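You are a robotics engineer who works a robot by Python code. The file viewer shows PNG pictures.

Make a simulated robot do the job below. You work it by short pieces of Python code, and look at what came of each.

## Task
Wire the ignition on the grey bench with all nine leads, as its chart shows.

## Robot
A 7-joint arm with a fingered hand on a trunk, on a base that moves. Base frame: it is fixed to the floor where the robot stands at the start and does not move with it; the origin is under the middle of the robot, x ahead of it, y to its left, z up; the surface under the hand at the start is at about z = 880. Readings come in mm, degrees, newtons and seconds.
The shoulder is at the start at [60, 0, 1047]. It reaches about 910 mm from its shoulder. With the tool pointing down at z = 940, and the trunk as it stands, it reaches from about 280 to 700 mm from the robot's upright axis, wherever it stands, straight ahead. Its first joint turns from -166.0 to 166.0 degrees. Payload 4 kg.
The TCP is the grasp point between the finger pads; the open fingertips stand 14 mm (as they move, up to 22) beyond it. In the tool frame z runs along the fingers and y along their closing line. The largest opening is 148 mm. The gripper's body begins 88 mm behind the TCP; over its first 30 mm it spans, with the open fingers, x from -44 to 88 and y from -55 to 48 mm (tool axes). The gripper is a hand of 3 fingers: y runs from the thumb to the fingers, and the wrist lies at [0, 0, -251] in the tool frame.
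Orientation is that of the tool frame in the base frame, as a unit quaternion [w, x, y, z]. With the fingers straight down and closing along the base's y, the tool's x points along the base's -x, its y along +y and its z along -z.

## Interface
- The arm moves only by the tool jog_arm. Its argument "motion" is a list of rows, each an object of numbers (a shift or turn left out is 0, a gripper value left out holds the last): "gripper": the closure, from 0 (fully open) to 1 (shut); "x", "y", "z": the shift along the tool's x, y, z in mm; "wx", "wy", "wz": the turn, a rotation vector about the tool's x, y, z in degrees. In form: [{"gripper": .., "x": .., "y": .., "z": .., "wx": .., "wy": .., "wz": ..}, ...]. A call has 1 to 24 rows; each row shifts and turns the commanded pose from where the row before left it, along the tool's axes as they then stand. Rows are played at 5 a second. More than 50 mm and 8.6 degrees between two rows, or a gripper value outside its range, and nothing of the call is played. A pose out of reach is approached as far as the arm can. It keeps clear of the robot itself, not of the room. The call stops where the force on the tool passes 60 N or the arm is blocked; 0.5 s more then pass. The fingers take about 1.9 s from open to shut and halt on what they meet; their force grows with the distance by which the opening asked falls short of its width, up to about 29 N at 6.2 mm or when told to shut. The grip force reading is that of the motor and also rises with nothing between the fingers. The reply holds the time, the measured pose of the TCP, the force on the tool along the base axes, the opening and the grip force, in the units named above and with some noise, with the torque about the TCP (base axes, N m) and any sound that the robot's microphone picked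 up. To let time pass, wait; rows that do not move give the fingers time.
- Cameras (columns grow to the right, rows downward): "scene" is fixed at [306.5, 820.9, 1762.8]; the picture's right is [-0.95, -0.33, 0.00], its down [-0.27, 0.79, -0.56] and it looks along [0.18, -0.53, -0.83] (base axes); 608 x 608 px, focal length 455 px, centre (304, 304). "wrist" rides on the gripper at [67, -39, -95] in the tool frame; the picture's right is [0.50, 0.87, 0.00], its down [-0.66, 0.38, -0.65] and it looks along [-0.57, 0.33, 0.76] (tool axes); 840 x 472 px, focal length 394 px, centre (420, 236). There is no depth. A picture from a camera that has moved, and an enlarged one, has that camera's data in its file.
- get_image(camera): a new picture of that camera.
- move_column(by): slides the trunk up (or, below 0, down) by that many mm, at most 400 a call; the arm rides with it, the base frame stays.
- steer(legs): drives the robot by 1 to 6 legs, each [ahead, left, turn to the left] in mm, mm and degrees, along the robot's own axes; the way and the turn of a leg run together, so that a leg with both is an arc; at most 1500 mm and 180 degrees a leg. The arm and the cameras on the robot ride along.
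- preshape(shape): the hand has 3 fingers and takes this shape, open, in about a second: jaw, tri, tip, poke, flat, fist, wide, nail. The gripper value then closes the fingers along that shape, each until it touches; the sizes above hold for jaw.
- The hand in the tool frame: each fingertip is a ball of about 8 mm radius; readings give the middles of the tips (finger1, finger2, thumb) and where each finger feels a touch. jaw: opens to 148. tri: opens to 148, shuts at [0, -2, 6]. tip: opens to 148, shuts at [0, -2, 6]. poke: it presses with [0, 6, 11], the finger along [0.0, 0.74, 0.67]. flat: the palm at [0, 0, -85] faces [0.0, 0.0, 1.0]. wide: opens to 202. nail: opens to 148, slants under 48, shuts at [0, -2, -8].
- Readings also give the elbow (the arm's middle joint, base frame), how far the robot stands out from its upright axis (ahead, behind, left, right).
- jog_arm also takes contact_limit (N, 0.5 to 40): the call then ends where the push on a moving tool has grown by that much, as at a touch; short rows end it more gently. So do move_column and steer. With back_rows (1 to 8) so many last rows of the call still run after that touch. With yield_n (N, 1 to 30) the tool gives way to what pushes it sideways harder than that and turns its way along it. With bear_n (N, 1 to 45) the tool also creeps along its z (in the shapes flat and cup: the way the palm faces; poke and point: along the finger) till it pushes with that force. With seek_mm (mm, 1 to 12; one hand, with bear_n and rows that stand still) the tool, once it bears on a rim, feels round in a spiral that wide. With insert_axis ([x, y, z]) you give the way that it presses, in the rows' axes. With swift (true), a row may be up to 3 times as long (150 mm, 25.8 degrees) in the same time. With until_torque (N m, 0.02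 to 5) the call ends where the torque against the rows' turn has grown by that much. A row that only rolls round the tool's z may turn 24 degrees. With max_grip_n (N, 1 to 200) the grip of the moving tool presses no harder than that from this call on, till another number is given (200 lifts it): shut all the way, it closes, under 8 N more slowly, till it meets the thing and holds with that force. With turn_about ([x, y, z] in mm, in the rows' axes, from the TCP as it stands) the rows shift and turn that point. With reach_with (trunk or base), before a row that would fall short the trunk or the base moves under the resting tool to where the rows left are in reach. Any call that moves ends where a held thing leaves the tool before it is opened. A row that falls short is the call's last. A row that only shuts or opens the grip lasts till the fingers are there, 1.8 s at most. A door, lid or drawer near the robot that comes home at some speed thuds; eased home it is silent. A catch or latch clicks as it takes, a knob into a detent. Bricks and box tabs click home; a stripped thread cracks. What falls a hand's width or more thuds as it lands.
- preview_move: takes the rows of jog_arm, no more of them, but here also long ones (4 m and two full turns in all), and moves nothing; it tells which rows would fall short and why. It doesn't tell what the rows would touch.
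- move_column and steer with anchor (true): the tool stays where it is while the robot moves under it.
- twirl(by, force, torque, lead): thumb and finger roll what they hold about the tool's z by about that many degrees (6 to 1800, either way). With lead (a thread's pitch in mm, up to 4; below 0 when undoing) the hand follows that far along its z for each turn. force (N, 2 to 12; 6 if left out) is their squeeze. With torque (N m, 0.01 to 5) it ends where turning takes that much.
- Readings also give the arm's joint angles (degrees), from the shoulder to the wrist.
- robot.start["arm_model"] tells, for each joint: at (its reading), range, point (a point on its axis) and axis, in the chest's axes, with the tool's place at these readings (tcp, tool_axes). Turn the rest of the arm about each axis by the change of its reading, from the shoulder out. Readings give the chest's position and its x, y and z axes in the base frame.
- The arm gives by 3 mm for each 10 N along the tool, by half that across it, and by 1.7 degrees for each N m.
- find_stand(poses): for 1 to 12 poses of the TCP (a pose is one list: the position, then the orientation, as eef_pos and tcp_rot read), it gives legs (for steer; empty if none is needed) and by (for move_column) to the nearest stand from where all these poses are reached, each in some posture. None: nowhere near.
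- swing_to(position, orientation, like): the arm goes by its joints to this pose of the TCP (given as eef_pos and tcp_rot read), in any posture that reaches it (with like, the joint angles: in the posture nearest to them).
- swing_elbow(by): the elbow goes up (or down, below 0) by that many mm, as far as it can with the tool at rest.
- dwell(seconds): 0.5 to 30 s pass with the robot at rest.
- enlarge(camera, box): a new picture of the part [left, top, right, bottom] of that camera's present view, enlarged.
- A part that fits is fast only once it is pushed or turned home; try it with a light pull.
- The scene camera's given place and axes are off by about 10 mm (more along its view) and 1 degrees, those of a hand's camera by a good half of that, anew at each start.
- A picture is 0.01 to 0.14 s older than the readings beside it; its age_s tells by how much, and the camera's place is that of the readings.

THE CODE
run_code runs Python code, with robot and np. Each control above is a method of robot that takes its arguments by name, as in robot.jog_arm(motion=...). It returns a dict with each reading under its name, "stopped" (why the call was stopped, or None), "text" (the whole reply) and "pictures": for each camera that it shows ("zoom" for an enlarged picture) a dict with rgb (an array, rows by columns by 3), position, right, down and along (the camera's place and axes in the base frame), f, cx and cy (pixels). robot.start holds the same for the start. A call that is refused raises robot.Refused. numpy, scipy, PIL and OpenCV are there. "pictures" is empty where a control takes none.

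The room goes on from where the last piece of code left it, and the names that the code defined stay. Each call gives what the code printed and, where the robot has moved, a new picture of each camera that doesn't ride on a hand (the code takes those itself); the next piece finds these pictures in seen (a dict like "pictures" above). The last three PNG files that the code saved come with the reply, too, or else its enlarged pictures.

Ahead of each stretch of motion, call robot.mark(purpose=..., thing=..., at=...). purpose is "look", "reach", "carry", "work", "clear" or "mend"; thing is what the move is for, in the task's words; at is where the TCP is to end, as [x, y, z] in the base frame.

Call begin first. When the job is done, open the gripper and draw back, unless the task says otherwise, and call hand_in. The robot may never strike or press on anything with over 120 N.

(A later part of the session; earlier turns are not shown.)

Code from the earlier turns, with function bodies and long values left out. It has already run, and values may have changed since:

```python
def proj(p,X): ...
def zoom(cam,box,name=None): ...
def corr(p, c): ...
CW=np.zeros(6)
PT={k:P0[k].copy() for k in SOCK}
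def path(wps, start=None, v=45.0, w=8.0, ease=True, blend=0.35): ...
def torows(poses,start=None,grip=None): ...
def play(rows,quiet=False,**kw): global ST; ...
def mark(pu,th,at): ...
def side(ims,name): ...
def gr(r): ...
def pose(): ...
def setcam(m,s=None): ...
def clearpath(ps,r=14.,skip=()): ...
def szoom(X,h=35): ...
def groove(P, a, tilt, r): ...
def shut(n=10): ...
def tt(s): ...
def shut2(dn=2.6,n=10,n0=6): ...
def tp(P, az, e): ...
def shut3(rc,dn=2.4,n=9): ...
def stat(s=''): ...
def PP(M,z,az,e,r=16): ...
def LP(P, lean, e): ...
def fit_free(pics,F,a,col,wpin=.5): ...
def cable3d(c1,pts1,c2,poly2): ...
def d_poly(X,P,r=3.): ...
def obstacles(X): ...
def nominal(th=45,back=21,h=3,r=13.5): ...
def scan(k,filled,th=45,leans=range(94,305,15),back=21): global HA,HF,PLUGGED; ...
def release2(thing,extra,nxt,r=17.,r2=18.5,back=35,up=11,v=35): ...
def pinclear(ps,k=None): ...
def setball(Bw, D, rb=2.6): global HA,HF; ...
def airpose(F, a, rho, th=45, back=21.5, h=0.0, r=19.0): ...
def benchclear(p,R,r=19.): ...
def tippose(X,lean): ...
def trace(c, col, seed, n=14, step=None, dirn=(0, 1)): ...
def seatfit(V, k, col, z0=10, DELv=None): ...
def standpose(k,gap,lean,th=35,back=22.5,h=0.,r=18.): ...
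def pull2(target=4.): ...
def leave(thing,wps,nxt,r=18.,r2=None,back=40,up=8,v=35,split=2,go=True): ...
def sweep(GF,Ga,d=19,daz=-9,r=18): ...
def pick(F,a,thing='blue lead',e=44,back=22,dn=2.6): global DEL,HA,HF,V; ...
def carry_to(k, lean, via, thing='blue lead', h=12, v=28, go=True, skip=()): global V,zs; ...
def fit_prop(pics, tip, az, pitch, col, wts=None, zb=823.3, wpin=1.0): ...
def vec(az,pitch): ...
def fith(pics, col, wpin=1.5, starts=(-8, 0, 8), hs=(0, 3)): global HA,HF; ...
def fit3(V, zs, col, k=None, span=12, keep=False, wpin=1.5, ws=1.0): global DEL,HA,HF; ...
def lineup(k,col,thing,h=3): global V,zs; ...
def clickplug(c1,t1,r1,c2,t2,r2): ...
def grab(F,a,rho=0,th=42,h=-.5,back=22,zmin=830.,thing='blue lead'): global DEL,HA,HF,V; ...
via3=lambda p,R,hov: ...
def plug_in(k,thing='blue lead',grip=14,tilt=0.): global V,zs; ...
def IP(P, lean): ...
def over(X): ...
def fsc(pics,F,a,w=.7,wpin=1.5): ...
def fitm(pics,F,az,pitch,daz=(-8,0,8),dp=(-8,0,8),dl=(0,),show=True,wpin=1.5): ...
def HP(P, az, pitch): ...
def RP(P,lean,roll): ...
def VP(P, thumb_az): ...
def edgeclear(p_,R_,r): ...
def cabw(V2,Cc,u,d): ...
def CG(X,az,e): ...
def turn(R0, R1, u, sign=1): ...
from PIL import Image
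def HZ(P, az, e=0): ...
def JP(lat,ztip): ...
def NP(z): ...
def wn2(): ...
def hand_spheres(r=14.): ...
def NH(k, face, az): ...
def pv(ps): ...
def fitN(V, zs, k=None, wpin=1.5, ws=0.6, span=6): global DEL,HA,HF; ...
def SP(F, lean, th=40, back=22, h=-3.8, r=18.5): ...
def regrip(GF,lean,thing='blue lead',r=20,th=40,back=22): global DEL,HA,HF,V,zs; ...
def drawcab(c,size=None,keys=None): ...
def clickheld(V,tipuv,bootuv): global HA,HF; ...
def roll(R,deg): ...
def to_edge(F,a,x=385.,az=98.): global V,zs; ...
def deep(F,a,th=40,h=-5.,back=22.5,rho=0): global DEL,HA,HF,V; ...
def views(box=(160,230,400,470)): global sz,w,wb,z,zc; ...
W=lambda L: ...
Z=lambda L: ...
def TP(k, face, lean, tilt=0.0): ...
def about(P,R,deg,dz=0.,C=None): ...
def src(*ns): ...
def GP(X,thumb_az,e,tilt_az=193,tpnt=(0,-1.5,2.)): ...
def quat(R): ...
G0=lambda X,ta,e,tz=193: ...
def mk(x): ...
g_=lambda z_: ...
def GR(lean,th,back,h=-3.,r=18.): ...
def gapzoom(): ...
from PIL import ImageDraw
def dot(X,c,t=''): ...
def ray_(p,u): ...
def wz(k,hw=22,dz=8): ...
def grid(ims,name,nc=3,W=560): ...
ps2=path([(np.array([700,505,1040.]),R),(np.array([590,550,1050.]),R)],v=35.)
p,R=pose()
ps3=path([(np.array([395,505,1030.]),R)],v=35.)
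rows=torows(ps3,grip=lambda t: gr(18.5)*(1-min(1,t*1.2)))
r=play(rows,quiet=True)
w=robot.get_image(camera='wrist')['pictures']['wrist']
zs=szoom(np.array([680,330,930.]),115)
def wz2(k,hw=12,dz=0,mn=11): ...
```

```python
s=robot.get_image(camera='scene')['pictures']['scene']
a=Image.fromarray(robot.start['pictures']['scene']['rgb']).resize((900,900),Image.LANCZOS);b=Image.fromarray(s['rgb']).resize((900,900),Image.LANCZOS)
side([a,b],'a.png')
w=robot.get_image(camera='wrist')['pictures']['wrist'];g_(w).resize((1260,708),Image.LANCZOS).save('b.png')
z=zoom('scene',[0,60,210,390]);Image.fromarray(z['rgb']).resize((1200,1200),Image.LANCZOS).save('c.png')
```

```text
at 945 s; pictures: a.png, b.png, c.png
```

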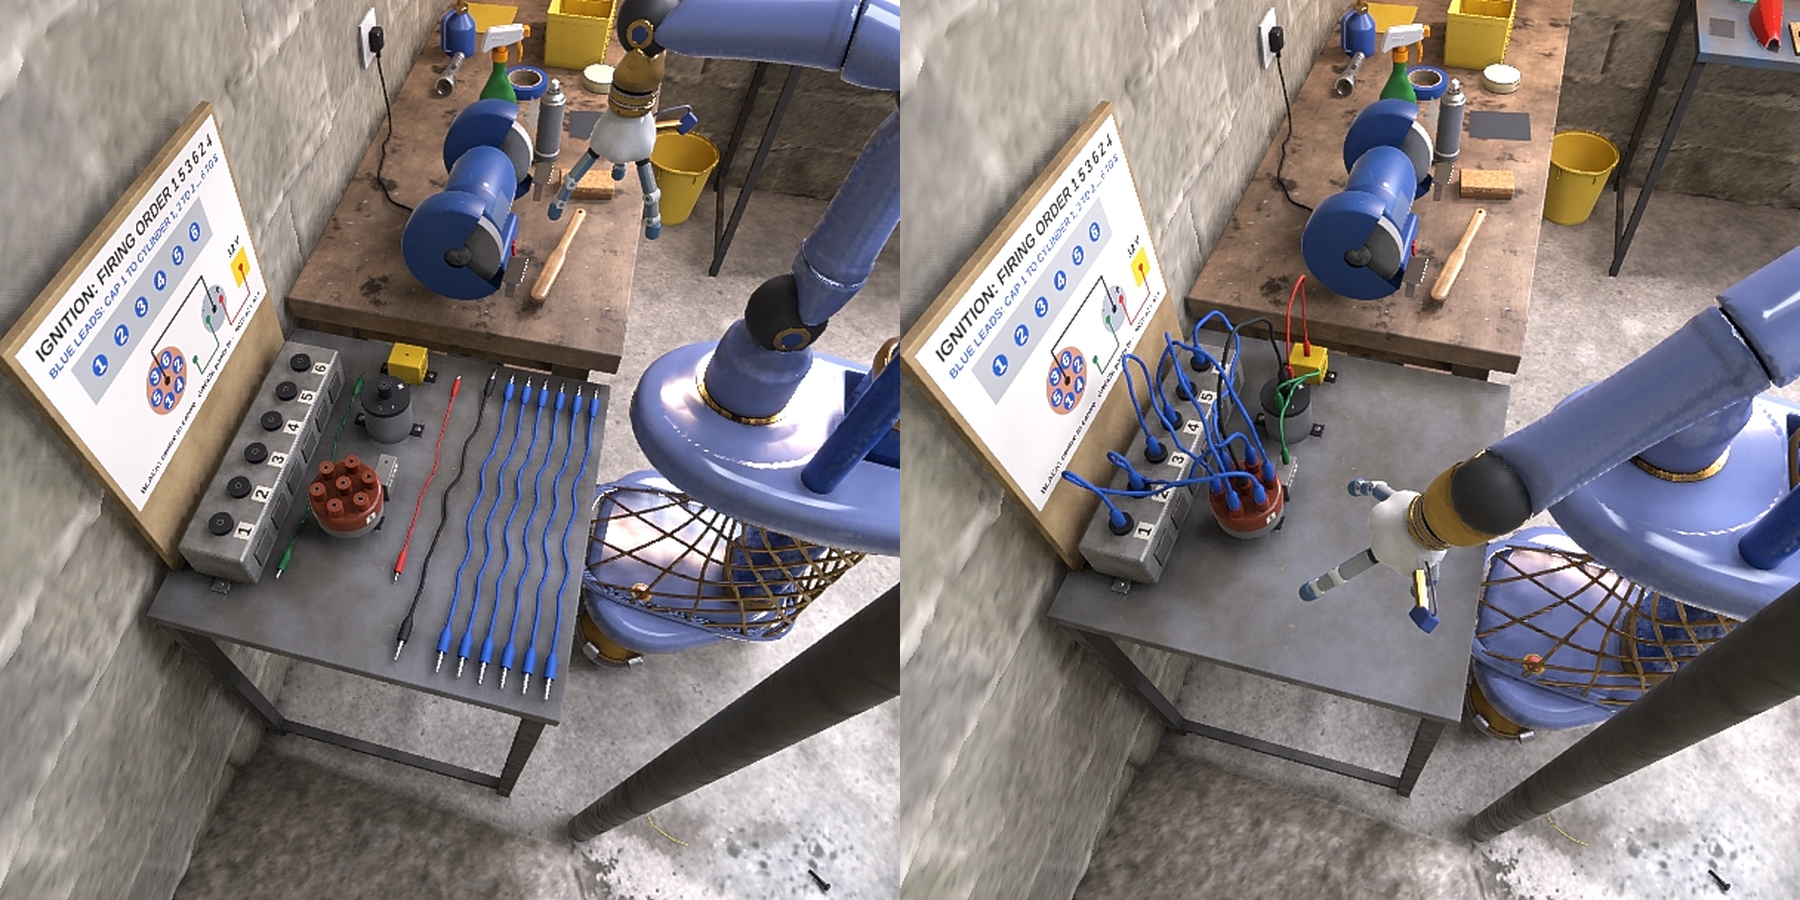

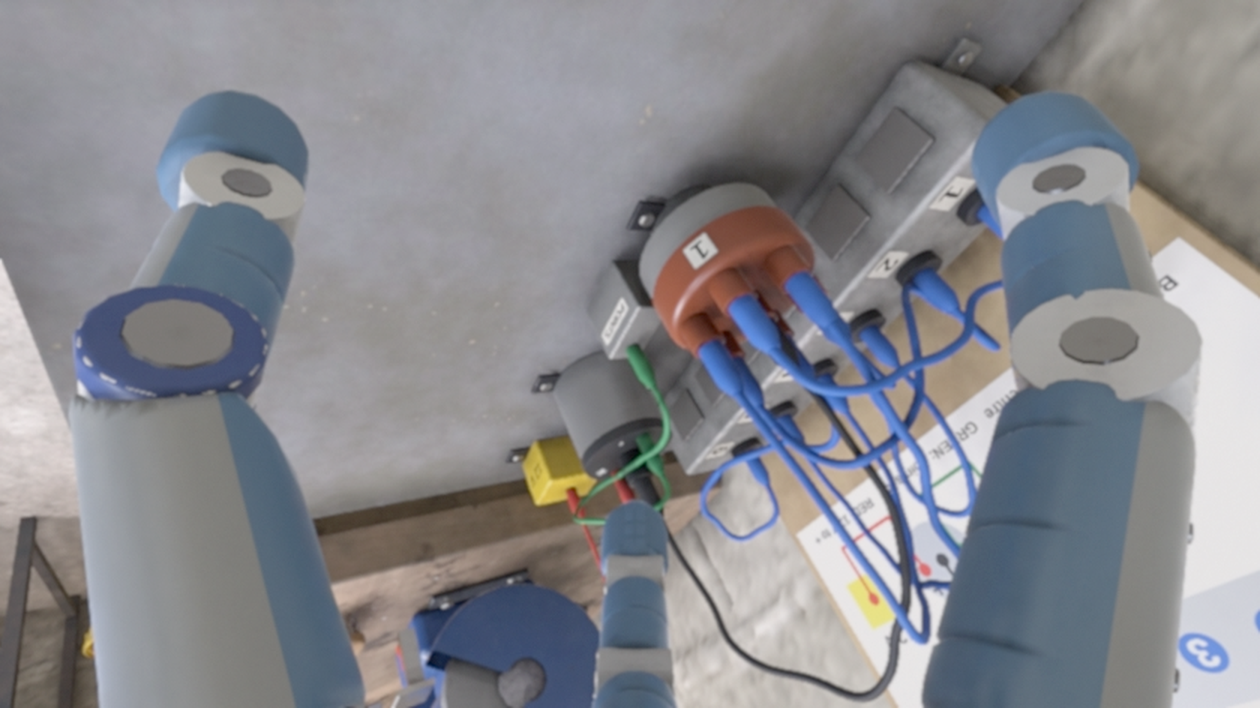

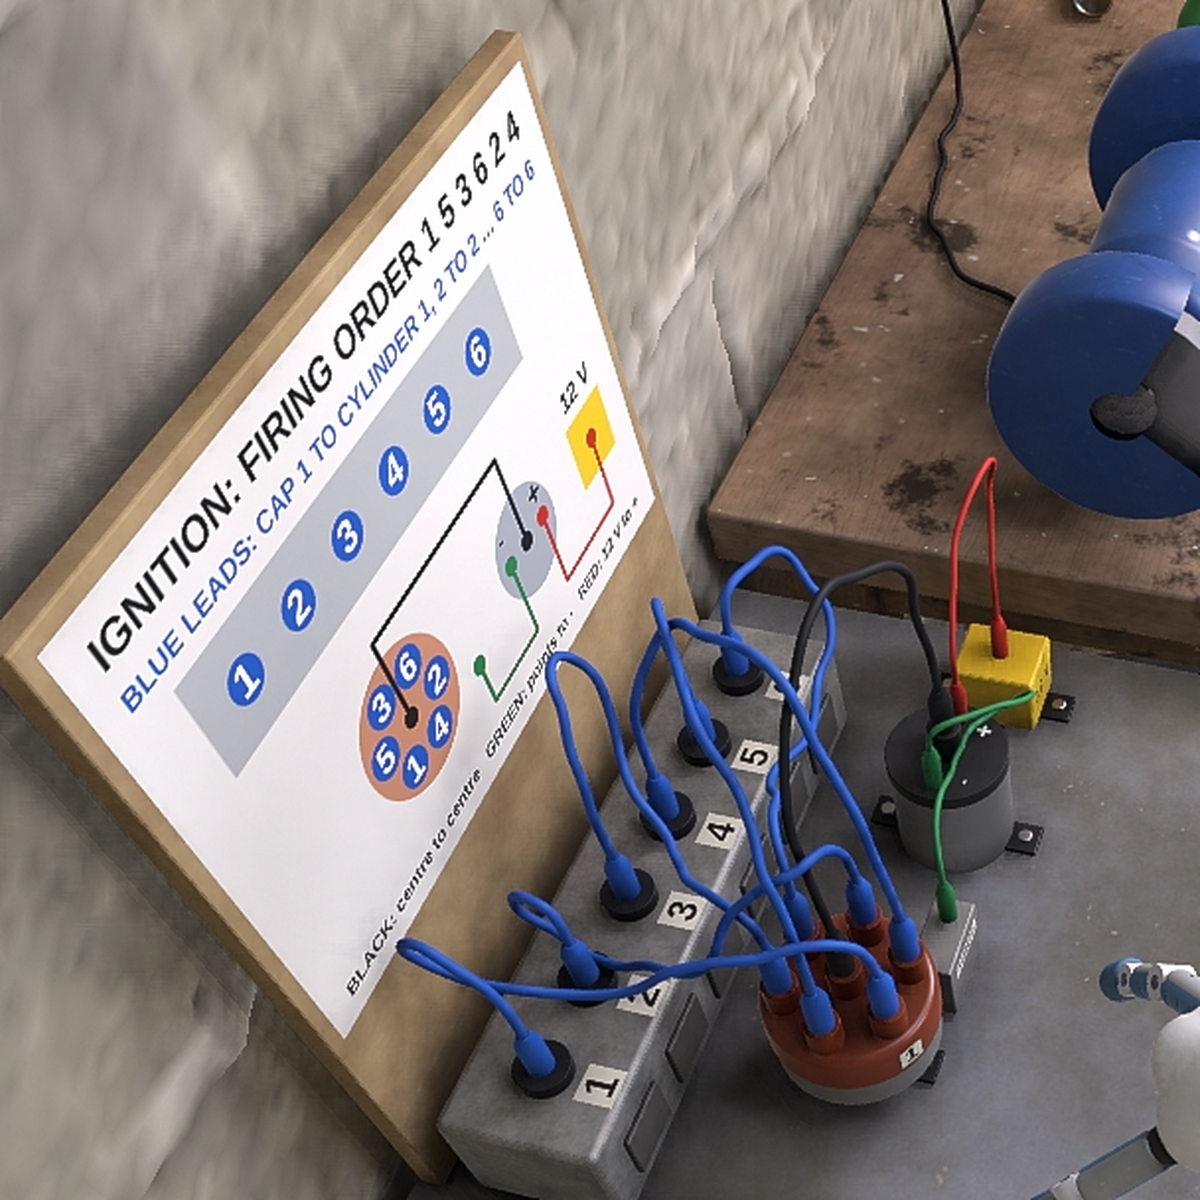

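Request:
hand_in()

```text
Handed in.
```

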